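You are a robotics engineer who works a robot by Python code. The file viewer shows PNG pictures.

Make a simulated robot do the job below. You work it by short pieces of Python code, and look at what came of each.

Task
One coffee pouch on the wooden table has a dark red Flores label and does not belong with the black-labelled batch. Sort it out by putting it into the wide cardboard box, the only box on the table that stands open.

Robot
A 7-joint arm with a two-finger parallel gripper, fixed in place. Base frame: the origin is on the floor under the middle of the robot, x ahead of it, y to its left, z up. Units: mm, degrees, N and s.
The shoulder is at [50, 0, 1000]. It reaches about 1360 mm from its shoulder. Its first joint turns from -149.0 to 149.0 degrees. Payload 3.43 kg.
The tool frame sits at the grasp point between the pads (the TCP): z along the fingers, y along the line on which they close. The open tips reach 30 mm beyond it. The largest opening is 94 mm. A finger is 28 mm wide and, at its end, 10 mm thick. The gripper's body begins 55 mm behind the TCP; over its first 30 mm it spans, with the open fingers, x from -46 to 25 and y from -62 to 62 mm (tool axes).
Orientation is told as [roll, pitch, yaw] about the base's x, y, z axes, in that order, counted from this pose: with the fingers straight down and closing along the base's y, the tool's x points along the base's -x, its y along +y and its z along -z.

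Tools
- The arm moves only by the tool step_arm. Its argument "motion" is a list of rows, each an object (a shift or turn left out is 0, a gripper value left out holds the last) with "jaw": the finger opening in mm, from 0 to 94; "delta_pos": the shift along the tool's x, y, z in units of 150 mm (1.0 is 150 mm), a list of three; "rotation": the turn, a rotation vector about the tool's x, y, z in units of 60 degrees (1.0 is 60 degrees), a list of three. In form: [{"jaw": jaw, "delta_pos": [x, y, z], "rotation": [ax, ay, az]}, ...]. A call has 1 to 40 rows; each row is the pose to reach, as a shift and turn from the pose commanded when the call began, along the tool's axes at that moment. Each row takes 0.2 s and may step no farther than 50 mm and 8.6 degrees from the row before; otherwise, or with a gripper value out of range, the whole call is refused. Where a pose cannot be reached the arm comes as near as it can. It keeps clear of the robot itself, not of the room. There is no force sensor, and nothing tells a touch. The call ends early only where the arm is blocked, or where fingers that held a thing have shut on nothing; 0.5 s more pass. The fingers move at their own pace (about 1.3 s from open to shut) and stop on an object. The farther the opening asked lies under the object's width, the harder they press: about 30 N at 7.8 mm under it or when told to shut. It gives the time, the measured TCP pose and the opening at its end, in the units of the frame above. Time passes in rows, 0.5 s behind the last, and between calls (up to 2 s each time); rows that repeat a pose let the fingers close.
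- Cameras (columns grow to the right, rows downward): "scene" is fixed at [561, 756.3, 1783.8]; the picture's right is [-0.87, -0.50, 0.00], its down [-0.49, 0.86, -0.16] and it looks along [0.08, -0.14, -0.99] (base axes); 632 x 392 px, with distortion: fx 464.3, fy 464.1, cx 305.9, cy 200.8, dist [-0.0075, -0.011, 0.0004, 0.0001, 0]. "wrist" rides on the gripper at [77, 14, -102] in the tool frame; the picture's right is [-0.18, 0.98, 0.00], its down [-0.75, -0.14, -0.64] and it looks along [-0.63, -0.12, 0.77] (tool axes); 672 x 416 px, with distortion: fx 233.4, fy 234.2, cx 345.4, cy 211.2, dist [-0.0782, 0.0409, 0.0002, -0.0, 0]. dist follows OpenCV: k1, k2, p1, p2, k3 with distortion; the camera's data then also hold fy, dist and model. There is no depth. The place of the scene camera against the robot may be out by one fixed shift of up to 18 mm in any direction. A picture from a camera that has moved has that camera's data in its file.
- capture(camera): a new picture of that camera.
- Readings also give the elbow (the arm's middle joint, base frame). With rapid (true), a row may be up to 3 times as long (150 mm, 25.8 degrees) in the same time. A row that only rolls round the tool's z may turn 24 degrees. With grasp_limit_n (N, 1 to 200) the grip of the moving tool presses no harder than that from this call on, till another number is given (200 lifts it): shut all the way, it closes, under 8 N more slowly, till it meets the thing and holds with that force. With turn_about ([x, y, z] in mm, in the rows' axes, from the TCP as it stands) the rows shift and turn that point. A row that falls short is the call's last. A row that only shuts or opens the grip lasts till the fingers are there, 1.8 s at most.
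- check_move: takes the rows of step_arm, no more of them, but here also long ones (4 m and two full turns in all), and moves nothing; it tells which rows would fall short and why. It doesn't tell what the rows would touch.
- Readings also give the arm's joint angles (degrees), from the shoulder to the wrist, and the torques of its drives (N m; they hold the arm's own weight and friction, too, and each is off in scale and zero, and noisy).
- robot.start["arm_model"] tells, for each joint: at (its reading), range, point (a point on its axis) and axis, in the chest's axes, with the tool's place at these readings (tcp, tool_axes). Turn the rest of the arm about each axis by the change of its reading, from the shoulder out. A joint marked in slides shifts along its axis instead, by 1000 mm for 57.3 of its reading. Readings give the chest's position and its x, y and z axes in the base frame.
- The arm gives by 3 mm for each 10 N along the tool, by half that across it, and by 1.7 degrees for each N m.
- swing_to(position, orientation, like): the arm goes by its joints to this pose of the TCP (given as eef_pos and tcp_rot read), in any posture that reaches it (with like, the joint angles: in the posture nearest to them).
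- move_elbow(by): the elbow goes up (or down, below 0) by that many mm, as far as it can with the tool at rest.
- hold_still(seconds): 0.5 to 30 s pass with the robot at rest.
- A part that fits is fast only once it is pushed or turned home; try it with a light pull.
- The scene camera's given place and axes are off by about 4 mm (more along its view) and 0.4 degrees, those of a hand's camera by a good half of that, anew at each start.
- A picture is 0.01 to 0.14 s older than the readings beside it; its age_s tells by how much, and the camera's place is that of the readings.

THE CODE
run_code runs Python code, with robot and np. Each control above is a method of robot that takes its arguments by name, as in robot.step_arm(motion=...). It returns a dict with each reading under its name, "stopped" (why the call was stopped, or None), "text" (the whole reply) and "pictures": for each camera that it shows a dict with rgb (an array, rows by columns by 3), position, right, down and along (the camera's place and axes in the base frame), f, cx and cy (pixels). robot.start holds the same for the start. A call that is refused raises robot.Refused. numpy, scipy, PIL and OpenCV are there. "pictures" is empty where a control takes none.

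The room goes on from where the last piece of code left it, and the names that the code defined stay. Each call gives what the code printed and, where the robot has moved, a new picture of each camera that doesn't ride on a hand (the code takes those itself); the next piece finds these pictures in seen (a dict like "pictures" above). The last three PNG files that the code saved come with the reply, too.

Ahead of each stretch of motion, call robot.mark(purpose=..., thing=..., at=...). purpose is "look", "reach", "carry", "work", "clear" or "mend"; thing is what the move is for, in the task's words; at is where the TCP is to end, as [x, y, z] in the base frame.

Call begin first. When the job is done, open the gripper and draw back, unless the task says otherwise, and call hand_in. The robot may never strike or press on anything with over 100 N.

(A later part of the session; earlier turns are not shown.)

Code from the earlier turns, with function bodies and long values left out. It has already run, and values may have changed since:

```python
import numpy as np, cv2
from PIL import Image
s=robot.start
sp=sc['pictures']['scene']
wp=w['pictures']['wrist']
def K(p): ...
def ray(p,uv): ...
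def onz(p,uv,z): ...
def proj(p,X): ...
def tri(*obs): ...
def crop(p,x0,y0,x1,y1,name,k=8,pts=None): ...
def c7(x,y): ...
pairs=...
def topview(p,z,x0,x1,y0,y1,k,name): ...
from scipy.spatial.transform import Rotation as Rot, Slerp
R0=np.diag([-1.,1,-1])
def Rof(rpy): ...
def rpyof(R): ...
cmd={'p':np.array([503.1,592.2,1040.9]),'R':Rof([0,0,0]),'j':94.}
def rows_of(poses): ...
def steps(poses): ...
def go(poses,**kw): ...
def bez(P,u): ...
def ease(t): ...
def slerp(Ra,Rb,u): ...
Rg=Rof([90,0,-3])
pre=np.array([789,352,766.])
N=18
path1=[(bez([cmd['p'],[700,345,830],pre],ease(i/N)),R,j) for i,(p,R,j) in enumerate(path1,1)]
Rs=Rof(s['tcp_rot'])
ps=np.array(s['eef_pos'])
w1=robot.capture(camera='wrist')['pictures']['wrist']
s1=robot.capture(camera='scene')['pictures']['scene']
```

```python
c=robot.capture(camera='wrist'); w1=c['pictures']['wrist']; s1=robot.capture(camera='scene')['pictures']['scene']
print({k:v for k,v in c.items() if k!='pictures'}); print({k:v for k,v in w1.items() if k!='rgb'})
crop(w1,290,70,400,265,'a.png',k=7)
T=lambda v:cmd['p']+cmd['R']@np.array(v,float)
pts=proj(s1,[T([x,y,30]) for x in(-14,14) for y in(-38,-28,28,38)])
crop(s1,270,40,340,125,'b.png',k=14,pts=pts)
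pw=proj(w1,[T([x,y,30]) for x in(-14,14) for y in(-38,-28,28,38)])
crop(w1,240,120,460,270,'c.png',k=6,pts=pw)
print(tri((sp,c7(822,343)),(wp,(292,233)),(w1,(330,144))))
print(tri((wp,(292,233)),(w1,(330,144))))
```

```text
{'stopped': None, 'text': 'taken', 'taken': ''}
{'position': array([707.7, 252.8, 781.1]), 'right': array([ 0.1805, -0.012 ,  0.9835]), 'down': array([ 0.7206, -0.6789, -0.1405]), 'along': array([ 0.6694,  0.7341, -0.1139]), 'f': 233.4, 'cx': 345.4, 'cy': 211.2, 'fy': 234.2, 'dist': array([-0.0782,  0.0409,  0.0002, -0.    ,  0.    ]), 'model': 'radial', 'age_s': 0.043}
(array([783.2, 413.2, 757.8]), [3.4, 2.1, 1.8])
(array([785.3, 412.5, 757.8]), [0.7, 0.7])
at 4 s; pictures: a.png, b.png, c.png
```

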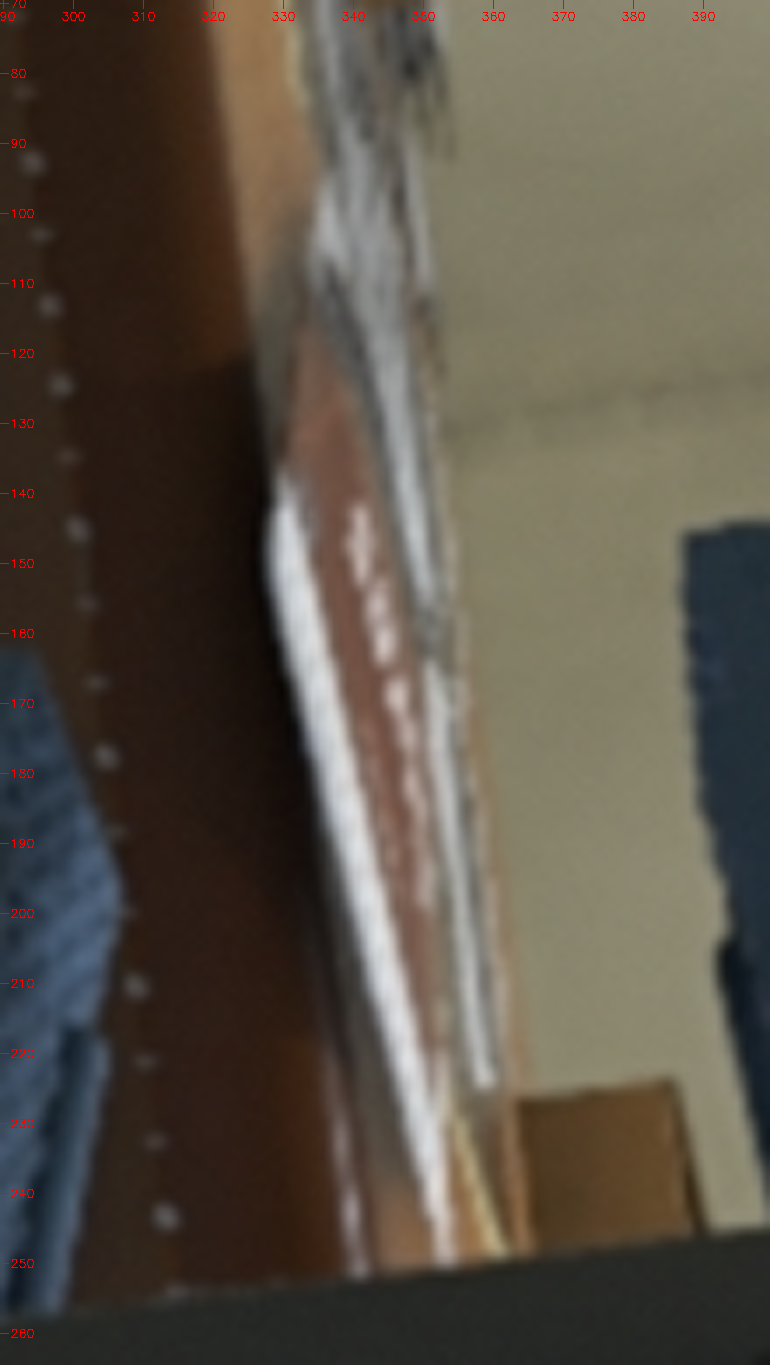

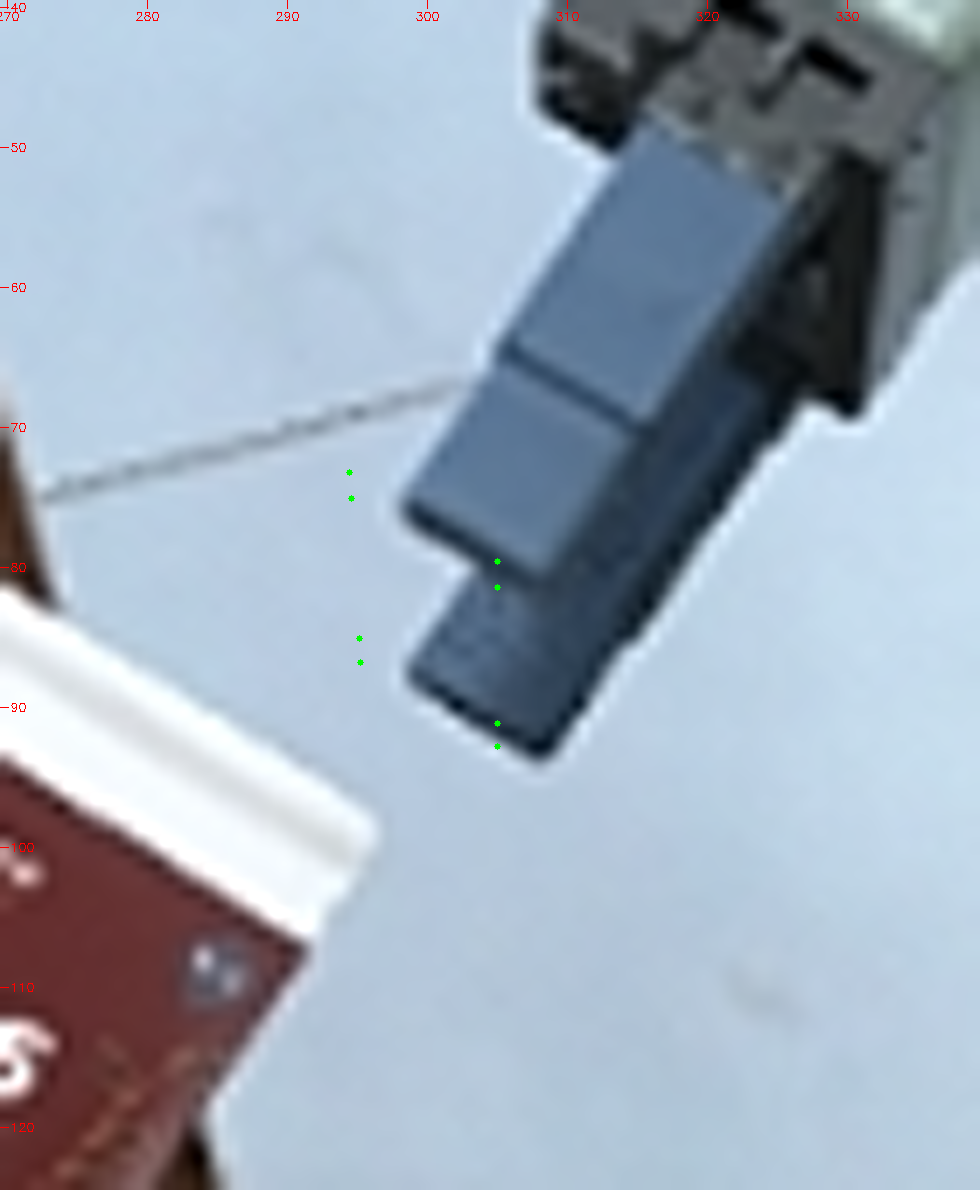

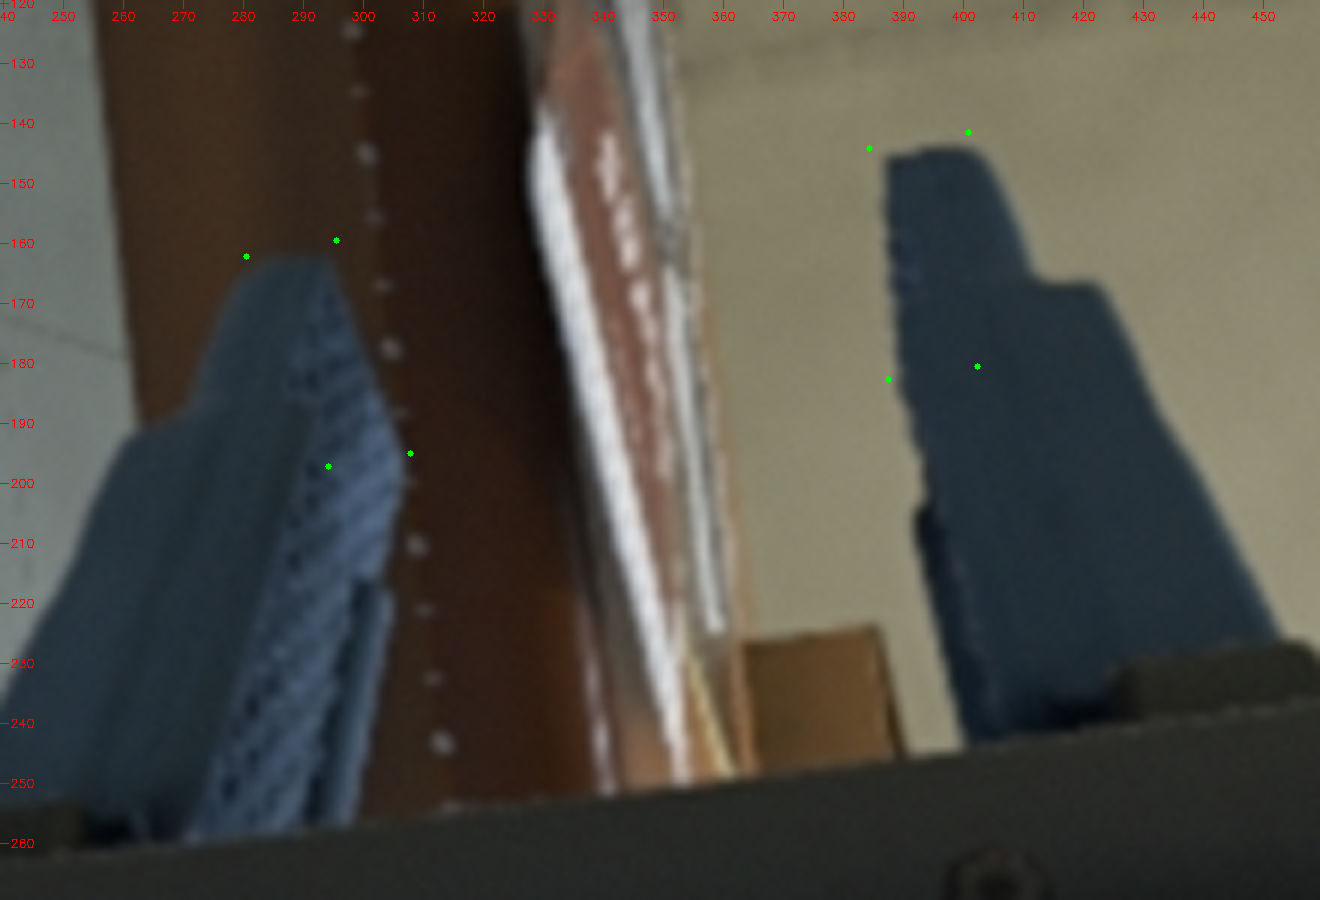

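```python
from scipy.optimize import least_squares
good=['pouch top corner','blue logo','label corner','pouch bottom corner','window corner','yellow corner','yellow corner2','box slit a','box slit b','box rim near','flap tip','inner flap corner','box rim far','short flap tip']
def adj(p,x):
    q=dict(p);Rr=Rot.from_rotvec(x[3:6],degrees=True).as_matrix()
    q['position']=np.array(p['position'])+x[:3]
    for k in('right','down','along'): q[k]=Rr@np.array(p[k])
    return q
def tri0(*obs):
    A=np.zeros((3,3));b=np.zeros(3)
    for p,uv in obs:
        o,d=ray(p,uv);M=np.eye(3)-np.outer(d,d);A+=M;b+=M@o
    return np.linalg.solve(A,b)
tips=[(T([0,-33,29]),(303.2,91.0)),(T([0,28,29]),(303,79.3))]
def res(x):
    q=adj(sp,x);e=[]
    for k in good:
        a,b=pairs[k];obs=[(q,a),(wp,b)]
        if k=='pouch top corner': obs.append((w1,(328.7,146)))
        if k=='label corner': obs.append((w1,(330,136.5)))
        X=tri0(*obs)
        for p,uv in obs: e+=list(proj(p,X)[0]-uv)
    for X,uv in tips: e+=list(2*(proj(q,X)[0]-uv))
    return np.r_[e,x[:3]/12,x[3:]/0.4]
f=least_squares(res,np.zeros(6),diff_step=None,x_scale=[5,5,5,.3,.3,.3]);print(f.x,np.abs(f.fun).max(),f.fun.std())
XS=f.x;sq=adj(sp,XS)
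for k in good: print(k,tri((sq,pairs[k][0]),(wp,pairs[k][1])))
for k,uv in dict(A=c7(822,343),B=c7(525,155),C=c7(200,625),D=c7(503,815)).items(): print(k,onz(sq,uv,757.5).round(1), proj(w1,onz(sq,uv,757.5)).round(1))
for z in(745,735):
  for uv in [c7(592,0),c7(660,228),c7(732,490),c7(890,1048)]: e=onz(sq,uv,z);print('edge',e.round(1),e[0]+e[1])
```

```text
[ 6.95727748 -3.32878106 -7.9365791  -0.02674316 -0.11317366  0.07774719] 1.1576163017076624 0.37989411622203445
pouch top corner (array([788.1, 412. , 755.6]), [0.9, 0.9])
blue logo (array([801.2, 446.8, 753.4]), [0.4, 0.4])
label corner (array([789.1, 435.9, 752.6]), [0.4, 0.4])
pouch bottom corner (array([797.6, 602.6, 755.2]), [0.4, 0.4])
window corner (array([800.5, 554.1, 757.9]), [0.8, 0.8])
yellow corner (array([789.9, 634.8, 751.1]), [1.1, 1.1])
yellow corner2 (array([ 864.7, 1031.1,  749.8]), [0.2, 0.2])
box slit a (array([591.8, 830.3, 755.8]), [0.5, 0.5])
box slit b (array([570.6, 890.6, 756.1]), [0.5, 0.5])
box rim near (array([542.7, 731. , 815.1]), [0.9, 0.9])
flap tip (array([519. , 724.7, 899.6]), [0.4, 0.4])
inner flap corner (array([642.6, 918.5, 823.3]), [0.1, 0.1])
box rim far (array([620.4, 991.2, 819.8]), [0.1, 0.1])
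short flap tip (array([558.4, 697.9, 895.5]), [0.3, 0.3])
A [787.9 413.5 757.5] [[331.2 147.1]]
B [906.6 405.5 757.5] [[355.6 251.7]]
C [915.2 597.1 757.5] [[351.4 163.3]]
D [797.2 602.6 757.5] [[337.3  89.2]]
edge [919.7 341.9 745. ] 1261.5931467032178
edge [858.1 401.1 745. ] 1259.2030688380705
edge [790.9 468.4 745. ] 1259.3001270868965
edge [652.5 604.9 745. ] 1257.453847398809
edge [923.1 337.9 735. ] 1261.0175578472497
edge [860.9 397.7 735. ] 1258.6042947781589
edge [793.  465.7 735. ] 1258.7022945508265
edge [653.3 603.5 735. ] 1256.8381048307147
at 4 s; pictures: none, as the robot has not moved
```

```python
G=np.array([799.0,408.0,755.7])
robot.mark(purpose='reach',thing='Flores coffee pouch',at=G.tolist())
N=7
path=[(bez([cmd['p'],[797.5,372,755.7],G],ease(i/N)),Rg,56 if i<3 else 30) for i in range(1,N+1)]+[(G,Rg,0)]
r=go(path)
w2=robot.capture(camera='wrist')['pictures']['wrist']; s2=robot.capture(camera='scene')['pictures']['scene']
Image.fromarray(w2['rgb']).resize((1344,832),Image.LANCZOS).save('wrist.png')
crop(s2,190,0,400,190,'a.png',k=6)
```

```text
t: 6.5
eef_pos: [800.9, 407.8, 755.3]
tcp_rot: [90.2, -0.2, -2.9]
grip_width: 2.2
joint angles: [-15.7, 72.3, 8.8, 8.8, 95.9, -72.4, -18.8]
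joint torques: [-3.85, 24.72, -10.11, -6.76, 0.94, -0.6, -0.01]
elbow: [700.4, 181.6, 786.9]
joints allow a turn about the tool's z of: [190.0, -150.0]
chest position: [-0.8, 0.2, 999.7]
chest axes: [[1.0, 0.0, 0.0], [0.0, 1.0, 0.0], [0.0, 0.0, 1.0]]
at 8 s; pictures: scene, wrist.png, a.png
```

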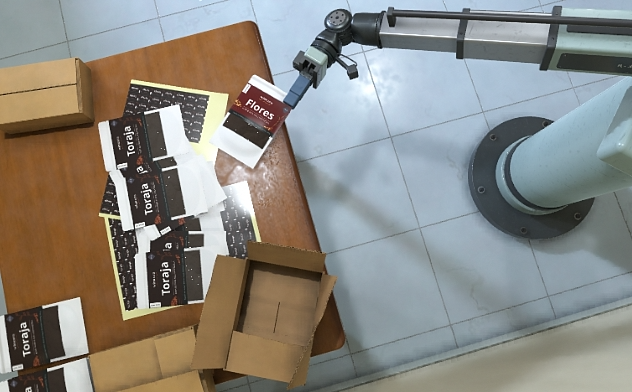

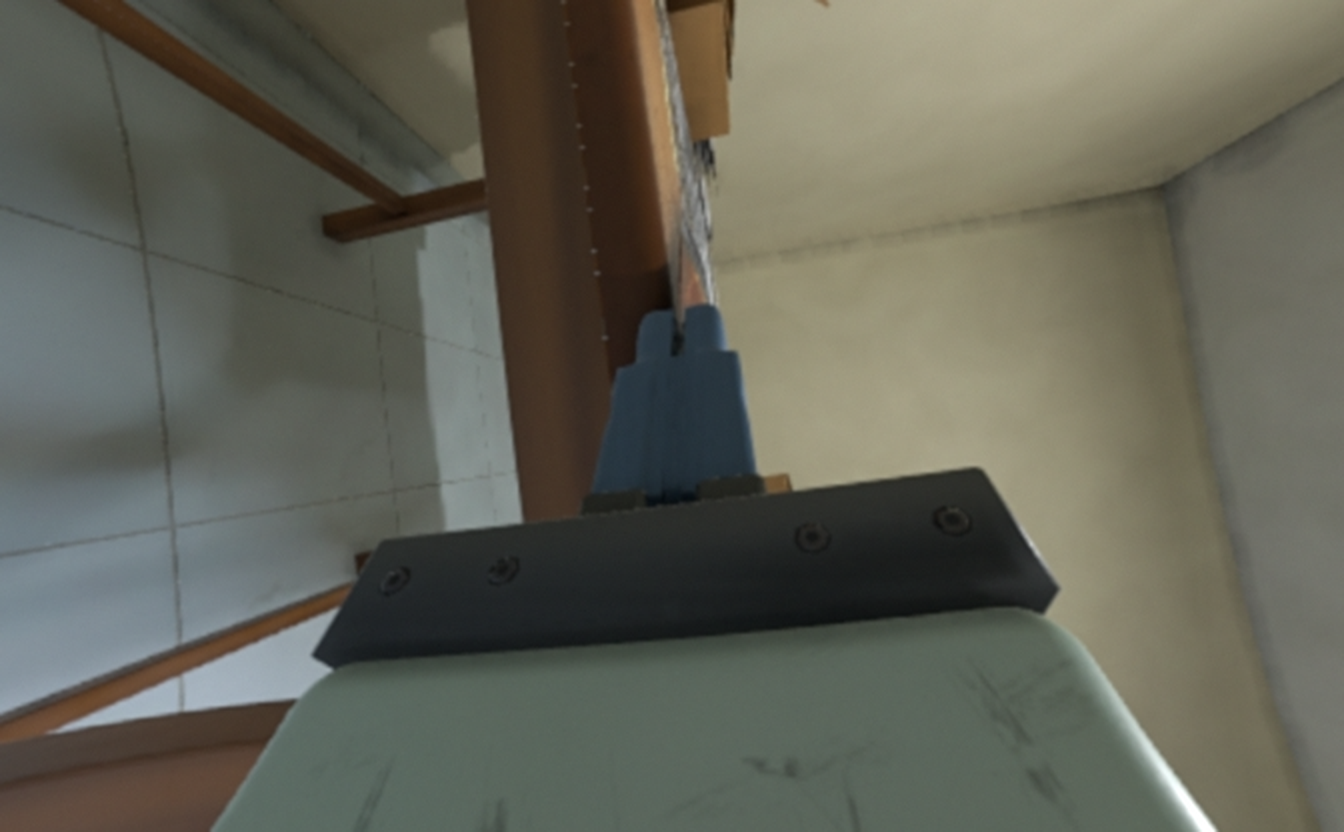

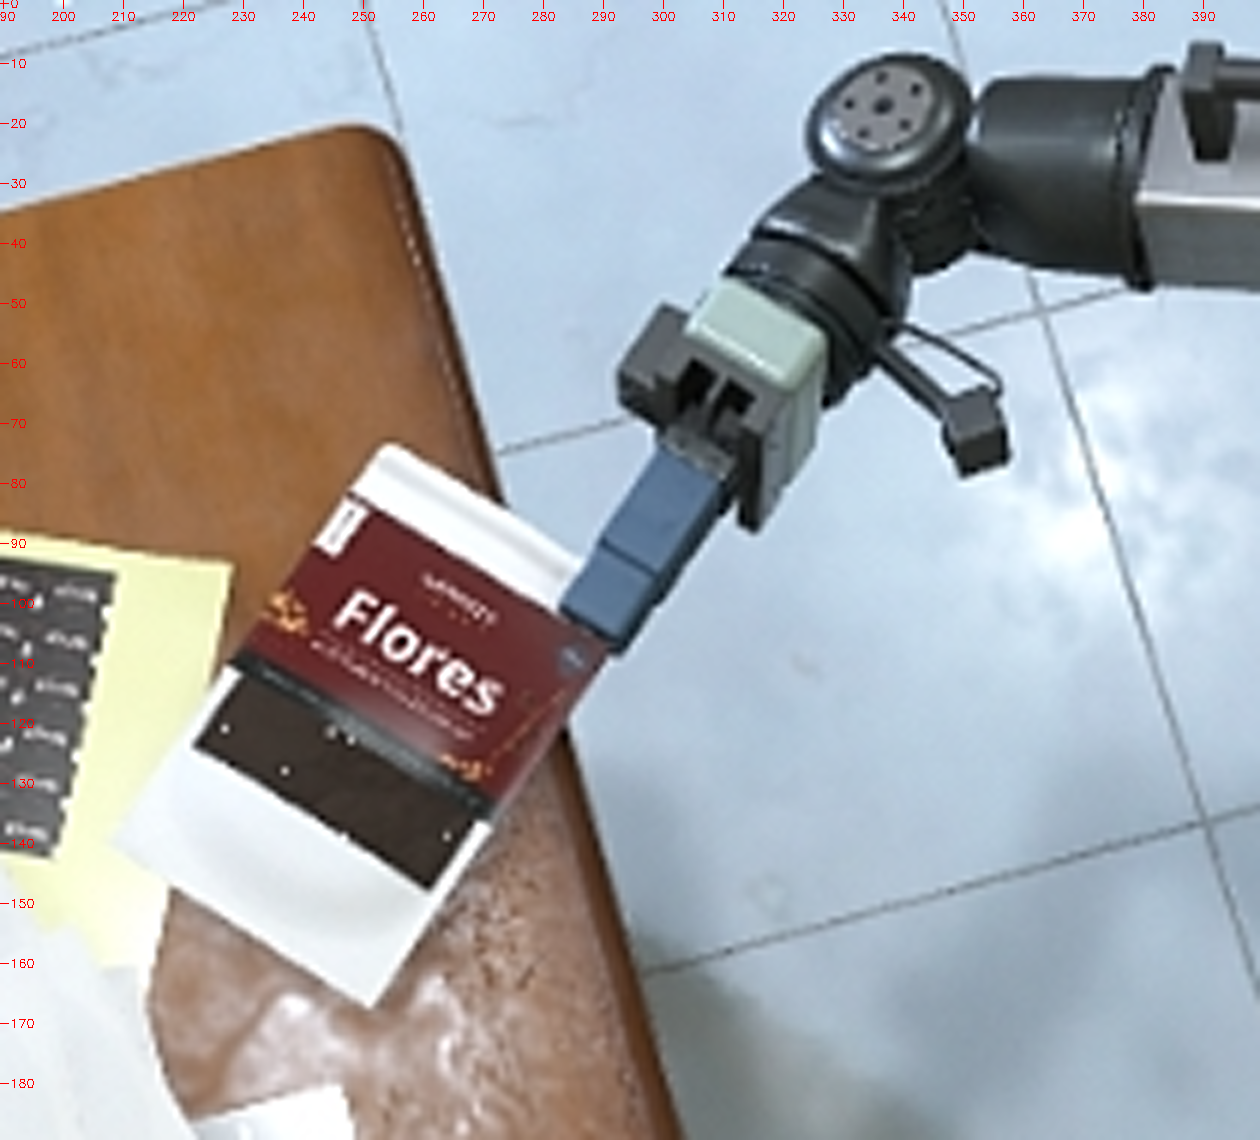

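```python
rim={k:onz(sq,uv,818) for k,uv in dict(nr=(246,258),nl=(322.5,272.3),fr=(223.5,368.5),fl=(304.5,385),flapr=(232.7,330),flapl=(305,346)).items()}
for k,v in rim.items(): print(k,v.round(1))
es=(rim['fr']-rim['nr']+rim['fl']-rim['nl']);es/=np.linalg.norm(es);et=np.array([es[1],-es[0],0]);print(np.degrees(np.arctan2(es[1],es[0])))
O=rim['nl'].copy();O[2]=0
B=lambda X:np.array([(X-O)@et,(X-O)@es,X[2]]).round(1)
for k,v in rim.items(): print(k,B(v))
for k,uv,z in [('near flap L',(325.5,253),895),('near flap R',(247.3,240.3),895),('near flap mid',(287,246.3),895),('left flap near',(337,276),899),('left flap mid',(316,325),899),('left flap far',(286.5,389.5),897),('right flap near',(216.7,254),875),('right flap far',(190,368.5),875),('floor nr',(253.5,269.5),755),('floor nl',(319.5,281),755),('floor r',(242,332),755)]: print(k,B(onz(sq,uv,z)))
s2q=adj(s2,XS)
pm=np.array(r['eef_pos']);Rm=Rof(r['tcp_rot'])
for k,uv in dict(B=(254,72.6),C=(207.5,139.8),D=(251.3,167.2)).items(): print(k,(Rm.T@(onz(s2q,uv,756)-pm)).round(1))
```

```text
nr [693.7 783.2 818. ]
nl [543.4 730.5 818. ]
fr [620.7 991.6 818. ]
fl [466.3 938.9 818. ]
flapr [643.2 919.3 818. ]
flapl [502.2 874.1 818. ]
109.81793423159294
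nr [159.3  -1.4 818. ]
nl [  0.   0. 818.]
fr [161.2 219.5 818. ]
fl [ -1.9 222.2 818. ]
flapr [157.8 143.8 818. ]
flapl [ 10.  149.1 818. ]
near flap L [  2.9 -35.5 895. ]
near flap R [153.  -33.4 895. ]
near flap mid [ 76.8 -35.3 895. ]
left flap near [-25.2   3.1 899. ]
left flap mid [ -1.7  97.4 899. ]
left flap far [ 31.4 218.2 897. ]
right flap near [208.9   1.7 875. ]
right flap far [214.9 218.1 875. ]
floor nr [146.9  19.3 755. ]
floor nl [  1.3  18.7 755. ]
floor r [145.9 153.  755. ]
B [-105.9    0.3    5.2]
C [-104.8   -0.4  197.3]
D [1.470e+01 1.000e-01 1.967e+02]
at 8 s; pictures: none, as the robot has not moved
```

```python
Eoff=np.array([-45.,0,197])
W=lambda t,s,z:O+t*et+s*es+np.array([0,0,z])
Rb=lambda th:Rof([90-th,0,19.8])
E0=cmd['p']+cmd['R']@Eoff
E1=W(88,-55,940);R1=Rb(35)
N=16;path=[]
for i in range(1,N+1):
    u=ease(i/N);R=slerp(cmd['R'],R1,ease((i-2)/(N-2)))
    E=bez([E0,E0+[0,0,130],W(130,-150,940),E1],u)
    path.append((E-R@Eoff,R,None))
print(steps(path),path[-1][0])
ck=robot.check_move(motion=rows_of(path))['text'];print(ck)
if 'every row' in ck:
    robot.mark(purpose='carry',thing='Flores coffee pouch',at=path[-1][0].tolist())
    r=go(path)
    w3=robot.capture(camera='wrist')['pictures']['wrist']; s3=robot.capture(camera='scene')['pictures']['scene']
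    Image.fromarray(w3['rgb']).resize((1344,832),Image.LANCZOS).save('wrist.png')
    PC=[[15,0,5],[-105.5,0,5],[-105,0,197],[15,0,197]]
    crop(adj(s3,XS),170,90,420,392,'a.png',k=4,pts=proj(adj(s3,XS),[T(v) for v in PC]))
    crop(w3,280,40,400,190,'b.png',k=7,pts=proj(w3,[T(v) for v in PC]))
```

```text
(np.float64(37.149773158179435), np.float64(4.62572184279508)) [ 657.16559056  541.52617949 1052.99455796]
every row is in reach
t: 11.8
eef_pos: [657.9, 540.3, 1053.9]
tcp_rot: [55.3, 0.1, 19.6]
grip_width: 2.2
joint angles: [-30.2, 102.3, 8.1, 8.1, 53.9, -88.5, 16.2]
joint torques: [-3.71, 25.31, 9.91, 7.69, 0.96, 0.1, 0.01]
elbow: [627.9, 338.1, 1145.6]
joints allow a turn about the tool's z of: [150.0, -180.0]
chest position: [-0.8, 0.2, 999.7]
chest axes: [[1.0, 0.0, 0.0], [0.0, 1.0, 0.0], [0.0, 0.0, 1.0]]
at 13 s; pictures: scene, wrist.png, a.png, b.png
```

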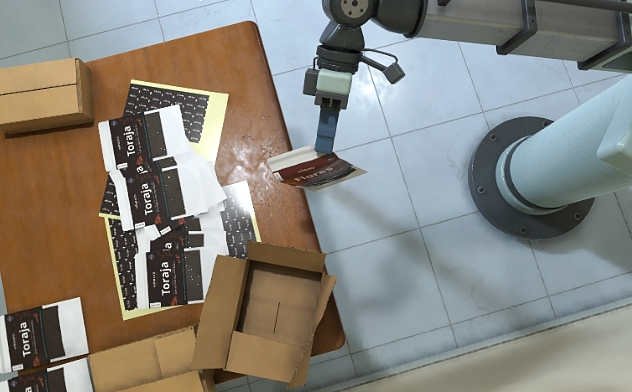

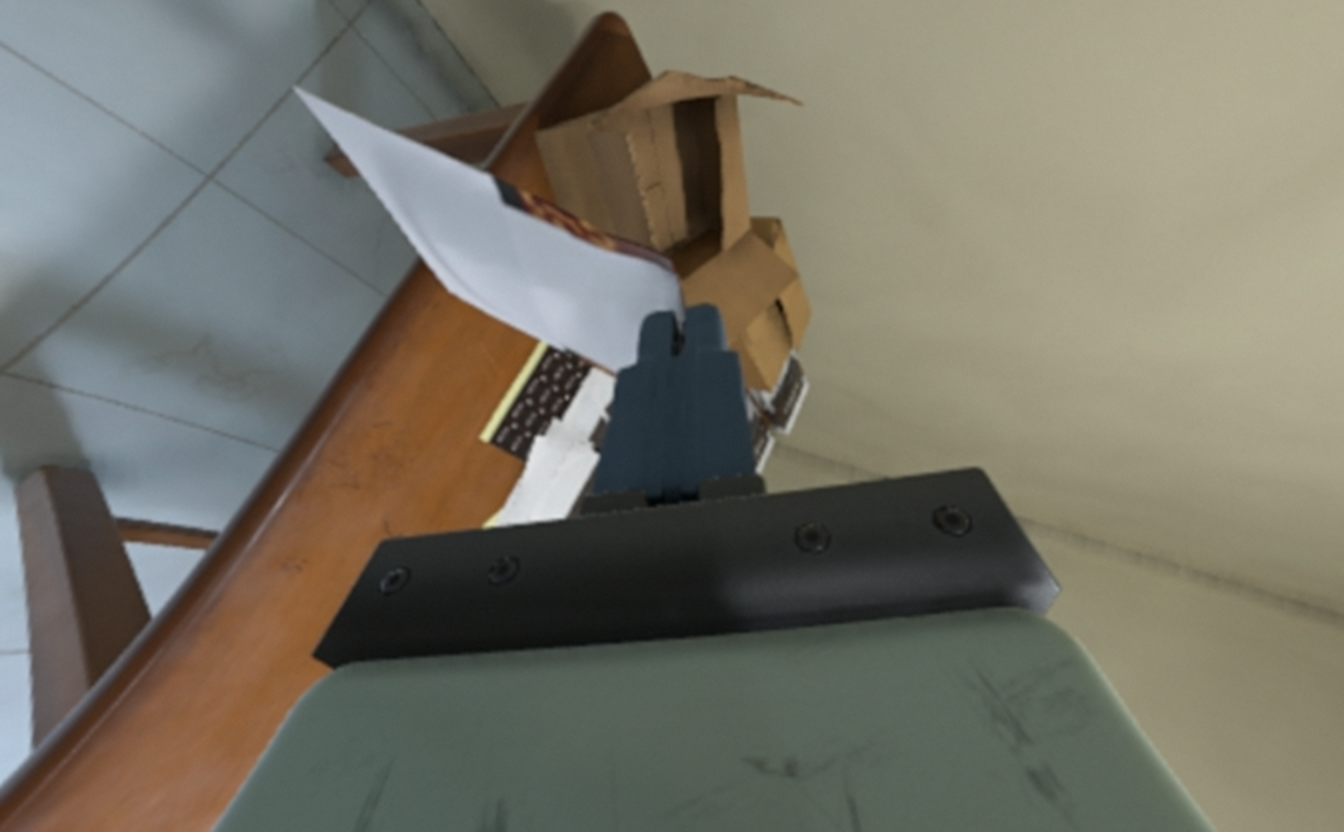

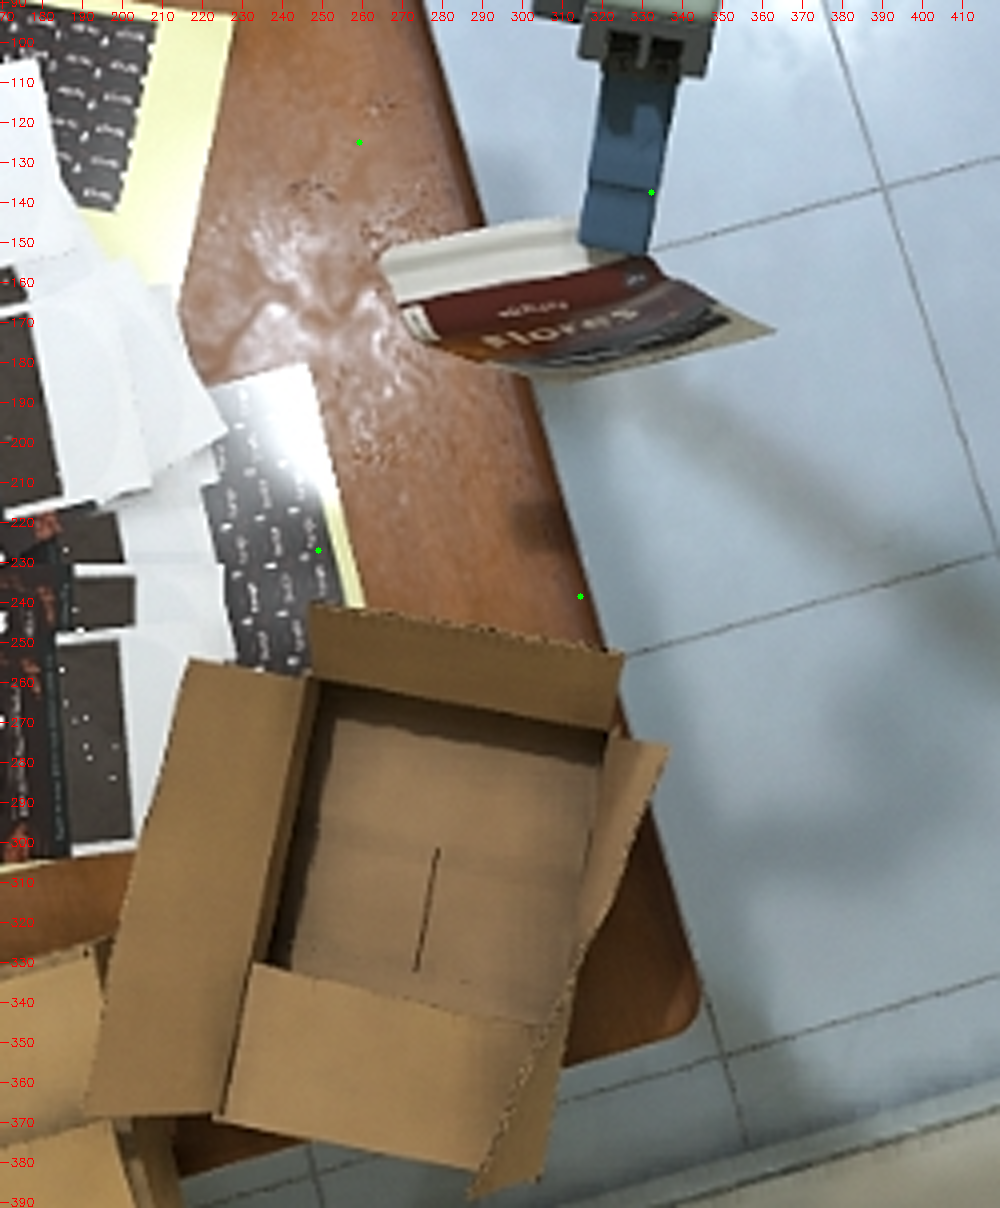

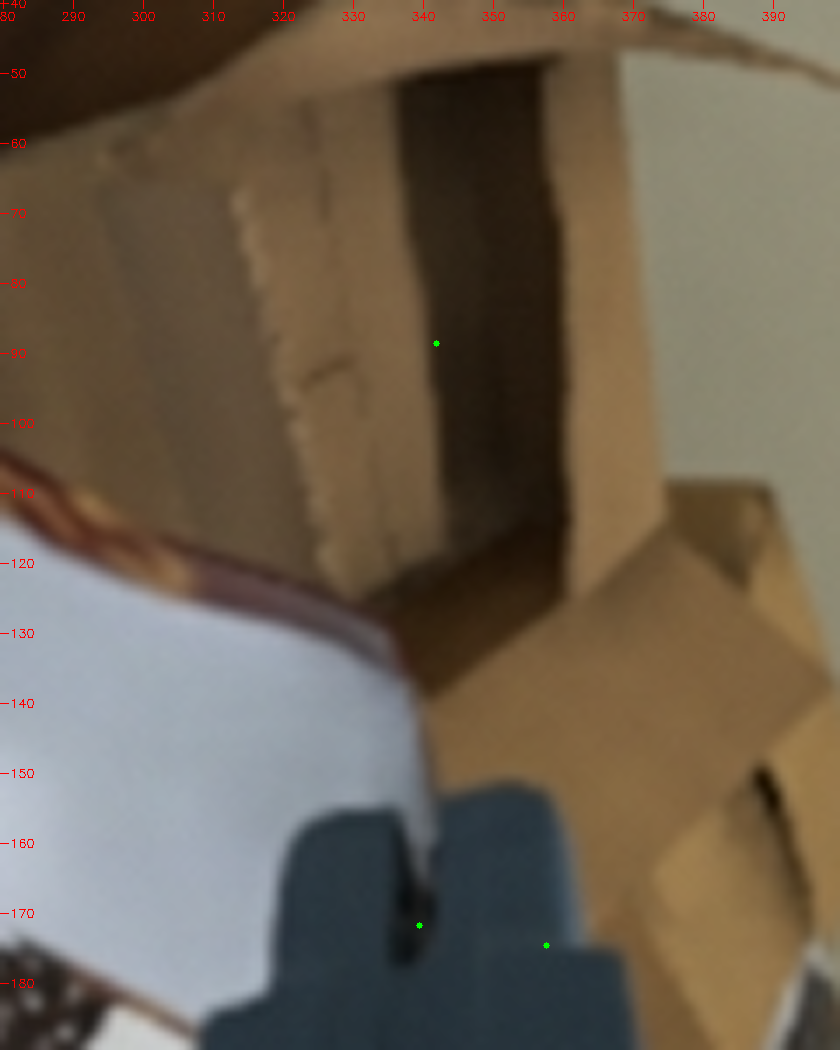

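```python
w3b=robot.capture(camera='wrist')['pictures']['wrist']; s3b=adj(robot.capture(camera='scene')['pictures']['scene'],XS)
crop(s3b,250,125,380,200,'a.png',k=10)
crop(w3b,130,30,380,210,'b.png',k=5)
```

```text
at 16 s; pictures: a.png, b.png
```

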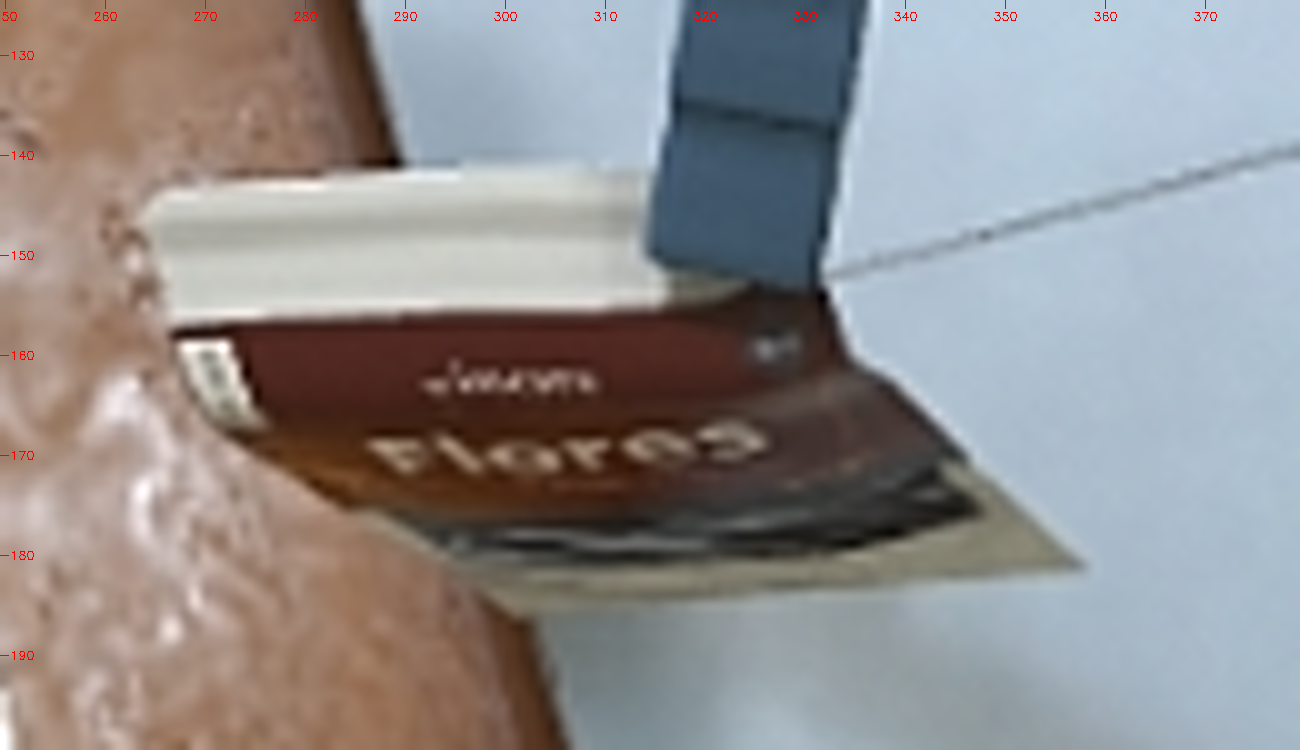

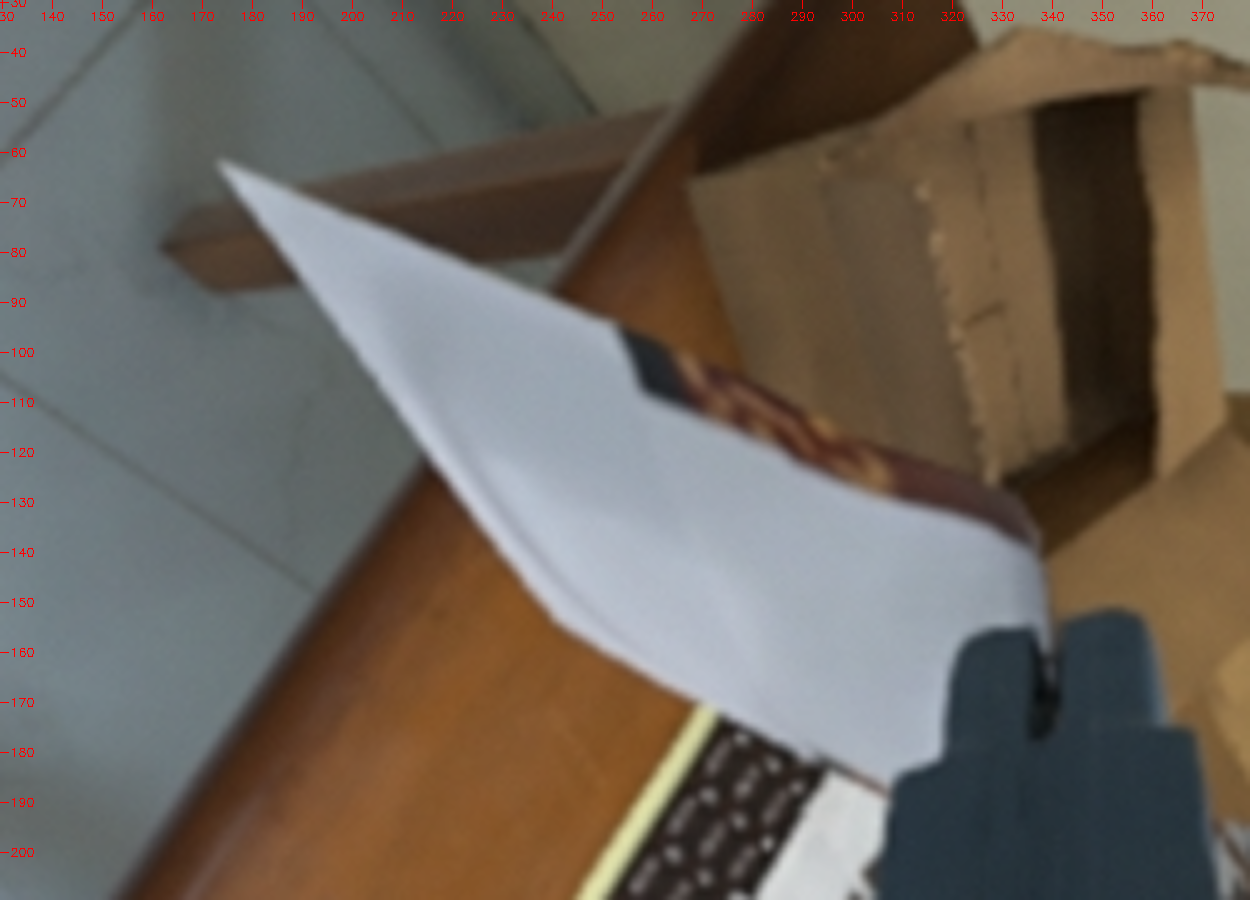

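```python
for nm,a,b,sa,wa in [('D0',(363,172),(146.5,43.5),adj(s3,XS),w3),('D',(358,181.3),(173,61),s3b,w3b),('C',(301.5,186),(240.5,154),s3b,w3b),('lab',(346.5,170.7),(252.5,94),s3b,w3b),('bend',(335,160.5),(332,129),s3b,w3b)]:
    X,e=tri((sa,a),(wa,b));print(nm,X,e,B(X),(cmd['R'].T@(X-cmd['p'])).round(1))
print(B(cmd['p']))
ims=[]
for i in range(8):
    q=robot.capture(camera='wrist')['pictures']['wrist'];ims.append(q['rgb'][20:220,110:390])
Image.fromarray(np.vstack([np.hstack(ims[:4]),np.hstack(ims[4:])])).resize((1680,600),Image.BICUBIC).save('a.png')
```

```text
D0 [569.6 521.8 883.3] [2.5, 2.5] [ -46.1 -205.2  883.3] [  89.1 -132.6  106.4]
D [572.5 540.7 868.8] [1.0, 1.0] [ -37.  -188.4  868.8] [  79.9 -134.9  128.5]
C [665.1 601.5 847.8] [1.6, 1.6] [  70.7 -162.6  847.8] [ -27.8 -137.3  161.7]
lab [599.7 554.7 958.2] [1.2, 1.2] [  -6.6 -184.5  958.2] [ 49.6 -59.4  80.5]
bend [ 621.9  565.1 1025. ] [0.9, 0.9] [  17.8 -182.2 1025. ] [25.2 -3.4 44. ]
[  42.9 -216.4 1053. ]
at 22 s; pictures: a.png
```

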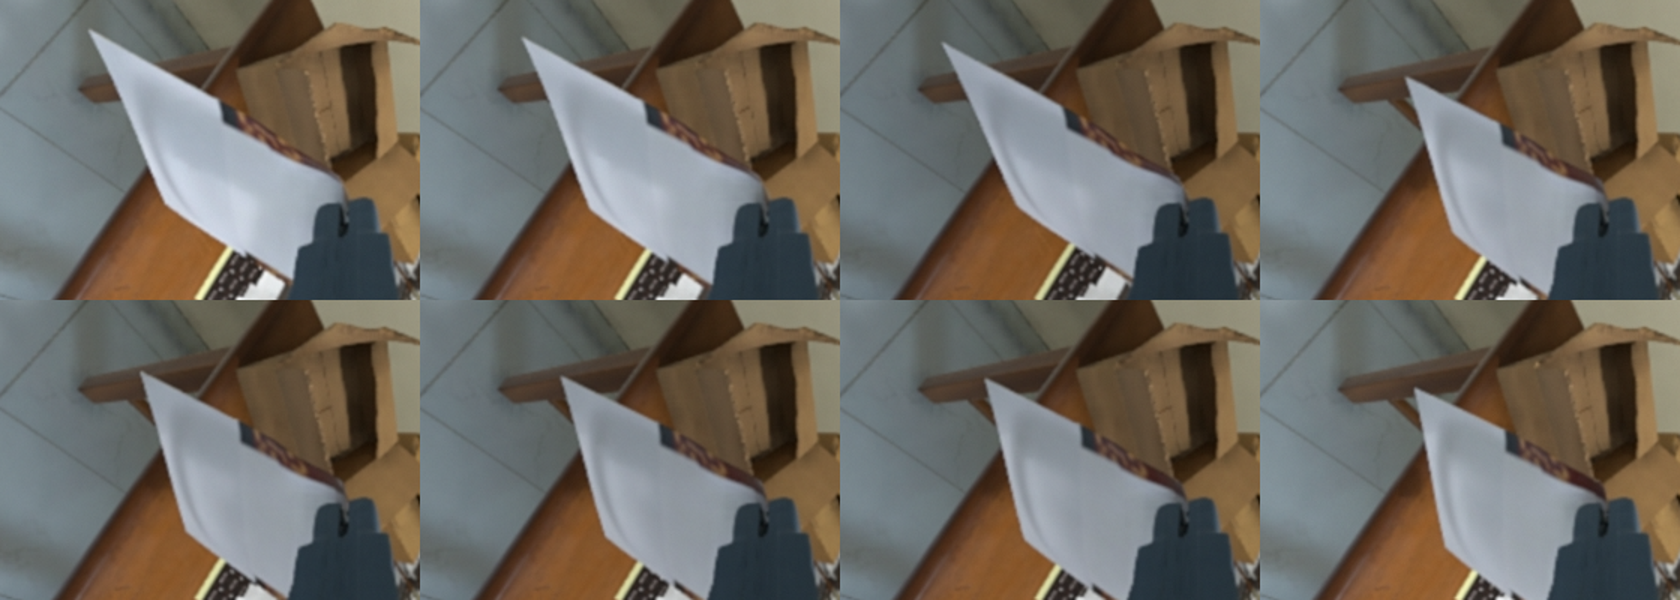

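```python
def mj(t): t=np.clip(t,0,1);return t**3*(10-15*t+6*t*t)
H=W(45,100,1115);RH=Rb(89)
N=18;p0=cmd['p'].copy()
path=[(bez([p0,W(43,-160,1165),W(45,60,1170),H],mj(i/N)),slerp(cmd['R'],RH,mj(i/N)),None) for i in range(1,N+1)]
print(steps(path));print([B(p[0])[1:].tolist() for p in path])
ck=robot.check_move(motion=rows_of(path))['text'];print(ck)
if 'every row' in ck:
    robot.mark(purpose='carry',thing='Flores coffee pouch',at=H.tolist())
    r=go(path)
    w4=robot.capture(camera='wrist')['pictures']['wrist']; s4=adj(robot.capture(camera='scene')['pictures']['scene'],XS)
    crop(s4,170,150,420,392,'a.png',k=4,pts=proj(s4,[T(v) for v in PC]))
    crop(w4,150,0,520,270,'b.png',k=4,pts=proj(w4,[T(v) for v in PC]))
```

```text
(np.float64(42.19308217015198), np.float64(5.578875171467768))
[[-216.1, 1053.5], [-214.3, 1056.8], [-209.8, 1064.5], [-200.7, 1076.8], [-185.4, 1092.6], [-162.4, 1109.8], [-131.3, 1125.9], [-93.5, 1138.7], [-52.0, 1146.6], [-11.1, 1149.2], [25.2, 1147.0], [54.2, 1141.3], [74.8, 1133.9], [87.8, 1126.5], [95.1, 1120.6], [98.5, 1116.9], [99.8, 1115.3], [100.0, 1115.0]]
every row is in reach
t: 28.5
eef_pos: [551.1, 839.1, 1115.3]
tcp_rot: [1.0, -0.1, 19.6]
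grip_width: 2.2
joint angles: [-59.0, 107.9, 15.0, 15.0, 0.8, -107.2, 39.6]
joint torques: [-3.78, 31.1, 13.43, 10.27, -0.2, -0.32, -0.07]
elbow: [505.5, 756.2, 1284.6]
joints allow a turn about the tool's z of: [130.0, -210.0]
chest position: [-0.8, 0.2, 999.7]
chest axes: [[1.0, 0.0, 0.0], [0.0, 1.0, 0.0], [0.0, 0.0, 1.0]]
at 30 s; pictures: scene, a.png, b.png
```

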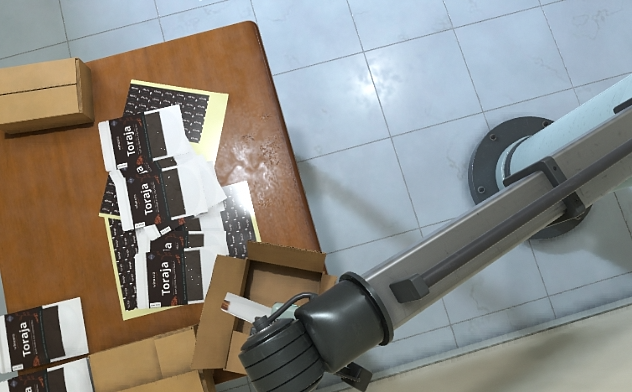

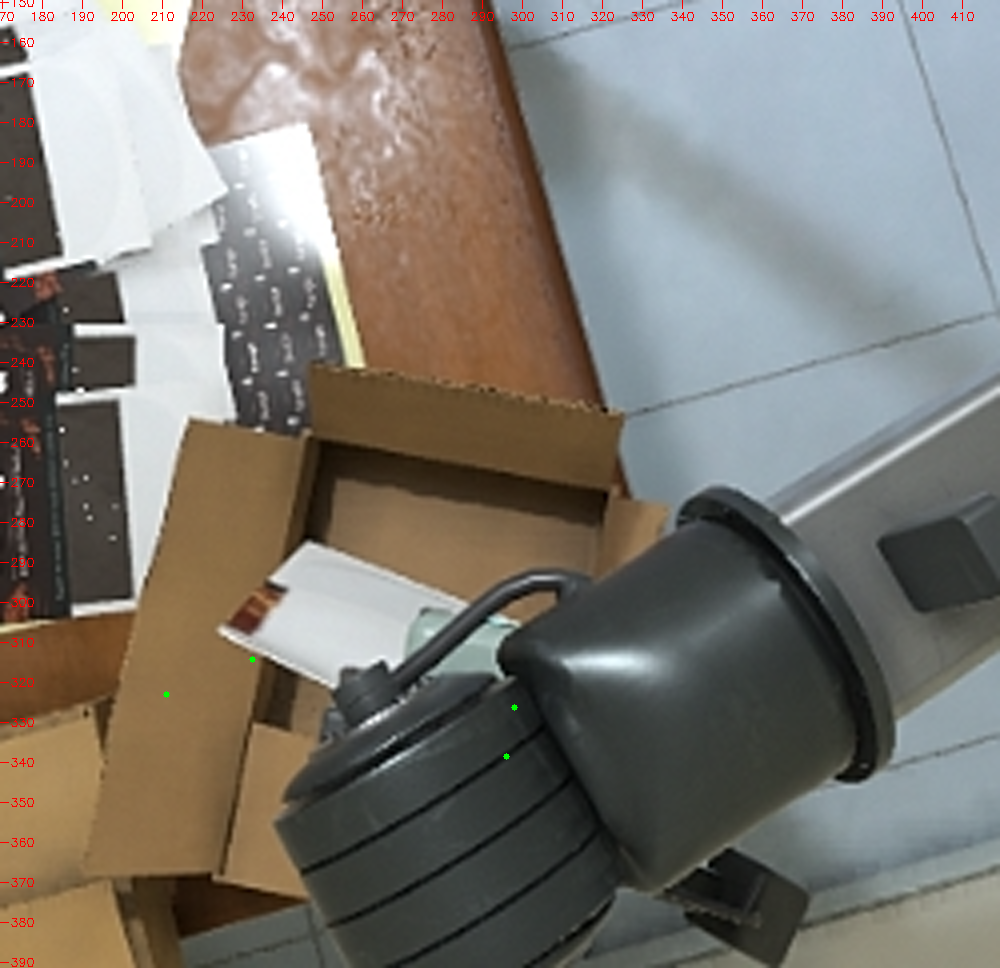

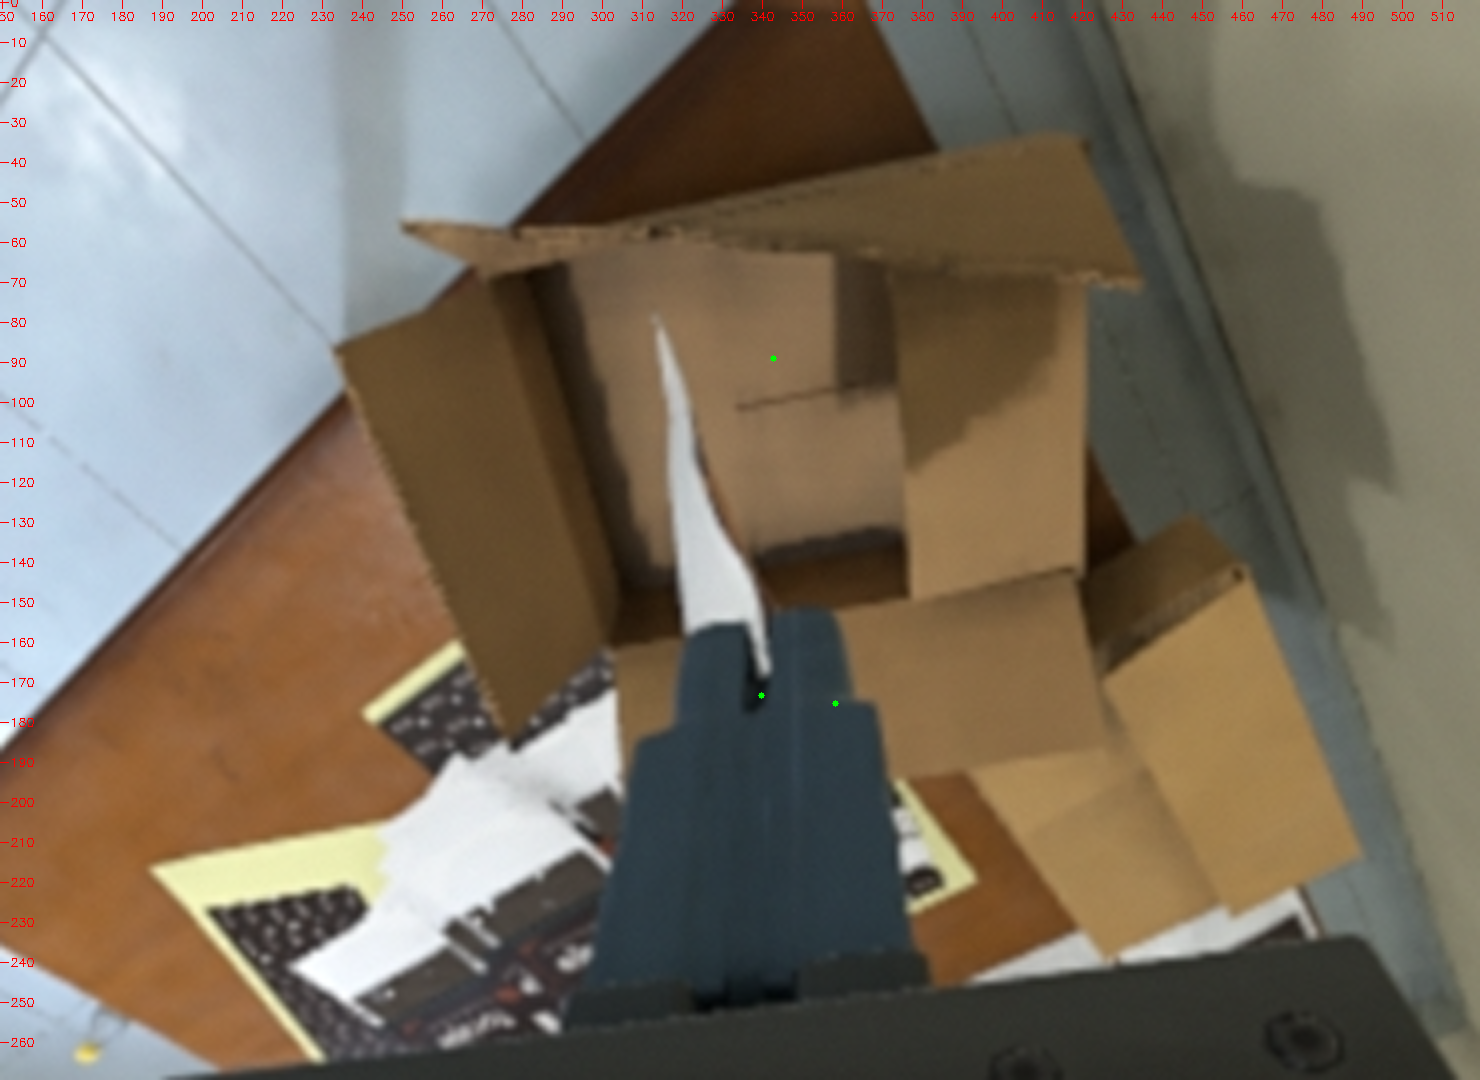

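```python
def atdist(p,uv,c,L,far=True):
    o,d=ray(p,uv);b=d@(o-c);q=b*b-((o-c)@(o-c)-L*L)
    return o+d*(-b+(1 if far else -1)*np.sqrt(max(q,0)))
A_=T([15,0,7])
print('D',B(atdist(w4,(313,77.5),A_,189)))
print('C',B(atdist(s4,(246.5,284.5),A_,224)))
for z in(1100,1090):print('B',B(onz(s4,(224,307),z)))
for nm,a,b in [('nflapL',(325.5,253),(233,86.5)),('nflapR',(247.3,240.3),(277,187.5)),('lflap',(337,276),(249.5,55)),('lflapfar',(286.5,389.5),(435,71)),('inner',(232.7,330),(377,149)),('slit',(279,301.7),(333,101.5)),('rim nr',(246,258),(303,161.5)),('rim fr',(223.5,368.5),(420,142))]:
    X,e=tri((sq,a),(w4,b));print(nm,B(X),e)
ims=[];ims2=[]
for i in range(4):
    q=robot.capture(camera='wrist')['pictures']['wrist'];ims.append(q['rgb'][50:190,280:400])
    q=robot.capture(camera='scene')['pictures']['scene'];ims2.append(q['rgb'][260:350,195:315])
Image.fromarray(np.vstack([np.hstack(ims),np.hstack(ims2)])).resize((1920,920),Image.BICUBIC).save('a.png')
```

```text
D [ 10.7  72.8 922. ]
C [135.7  47.  917.8]
B [ 138.9   76.2 1100. ]
B [ 140.5   77.2 1090. ]
nflapL [  3.8 -35.4 889.2] [1.1, 1.1]
nflapR [153.6 -31.  903.1] [2.6, 2.6]
lflap [-24.2   3.4 898.5] [1.1, 1.1]
lflapfar [ 31.7 214.6 908.3] [1.0, 1.0]
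inner [156.1 141.9 830.2] [0.3, 0.3]
slit [ 79.4  76.6 763. ] [0.1, 0.1]
rim nr [ 1.608e+02 -1.000e-01  8.146e+02] [1.7, 1.7]
rim fr [160.5 219.1 823.1] [0.7, 0.7]
at 32 s; pictures: a.png
```

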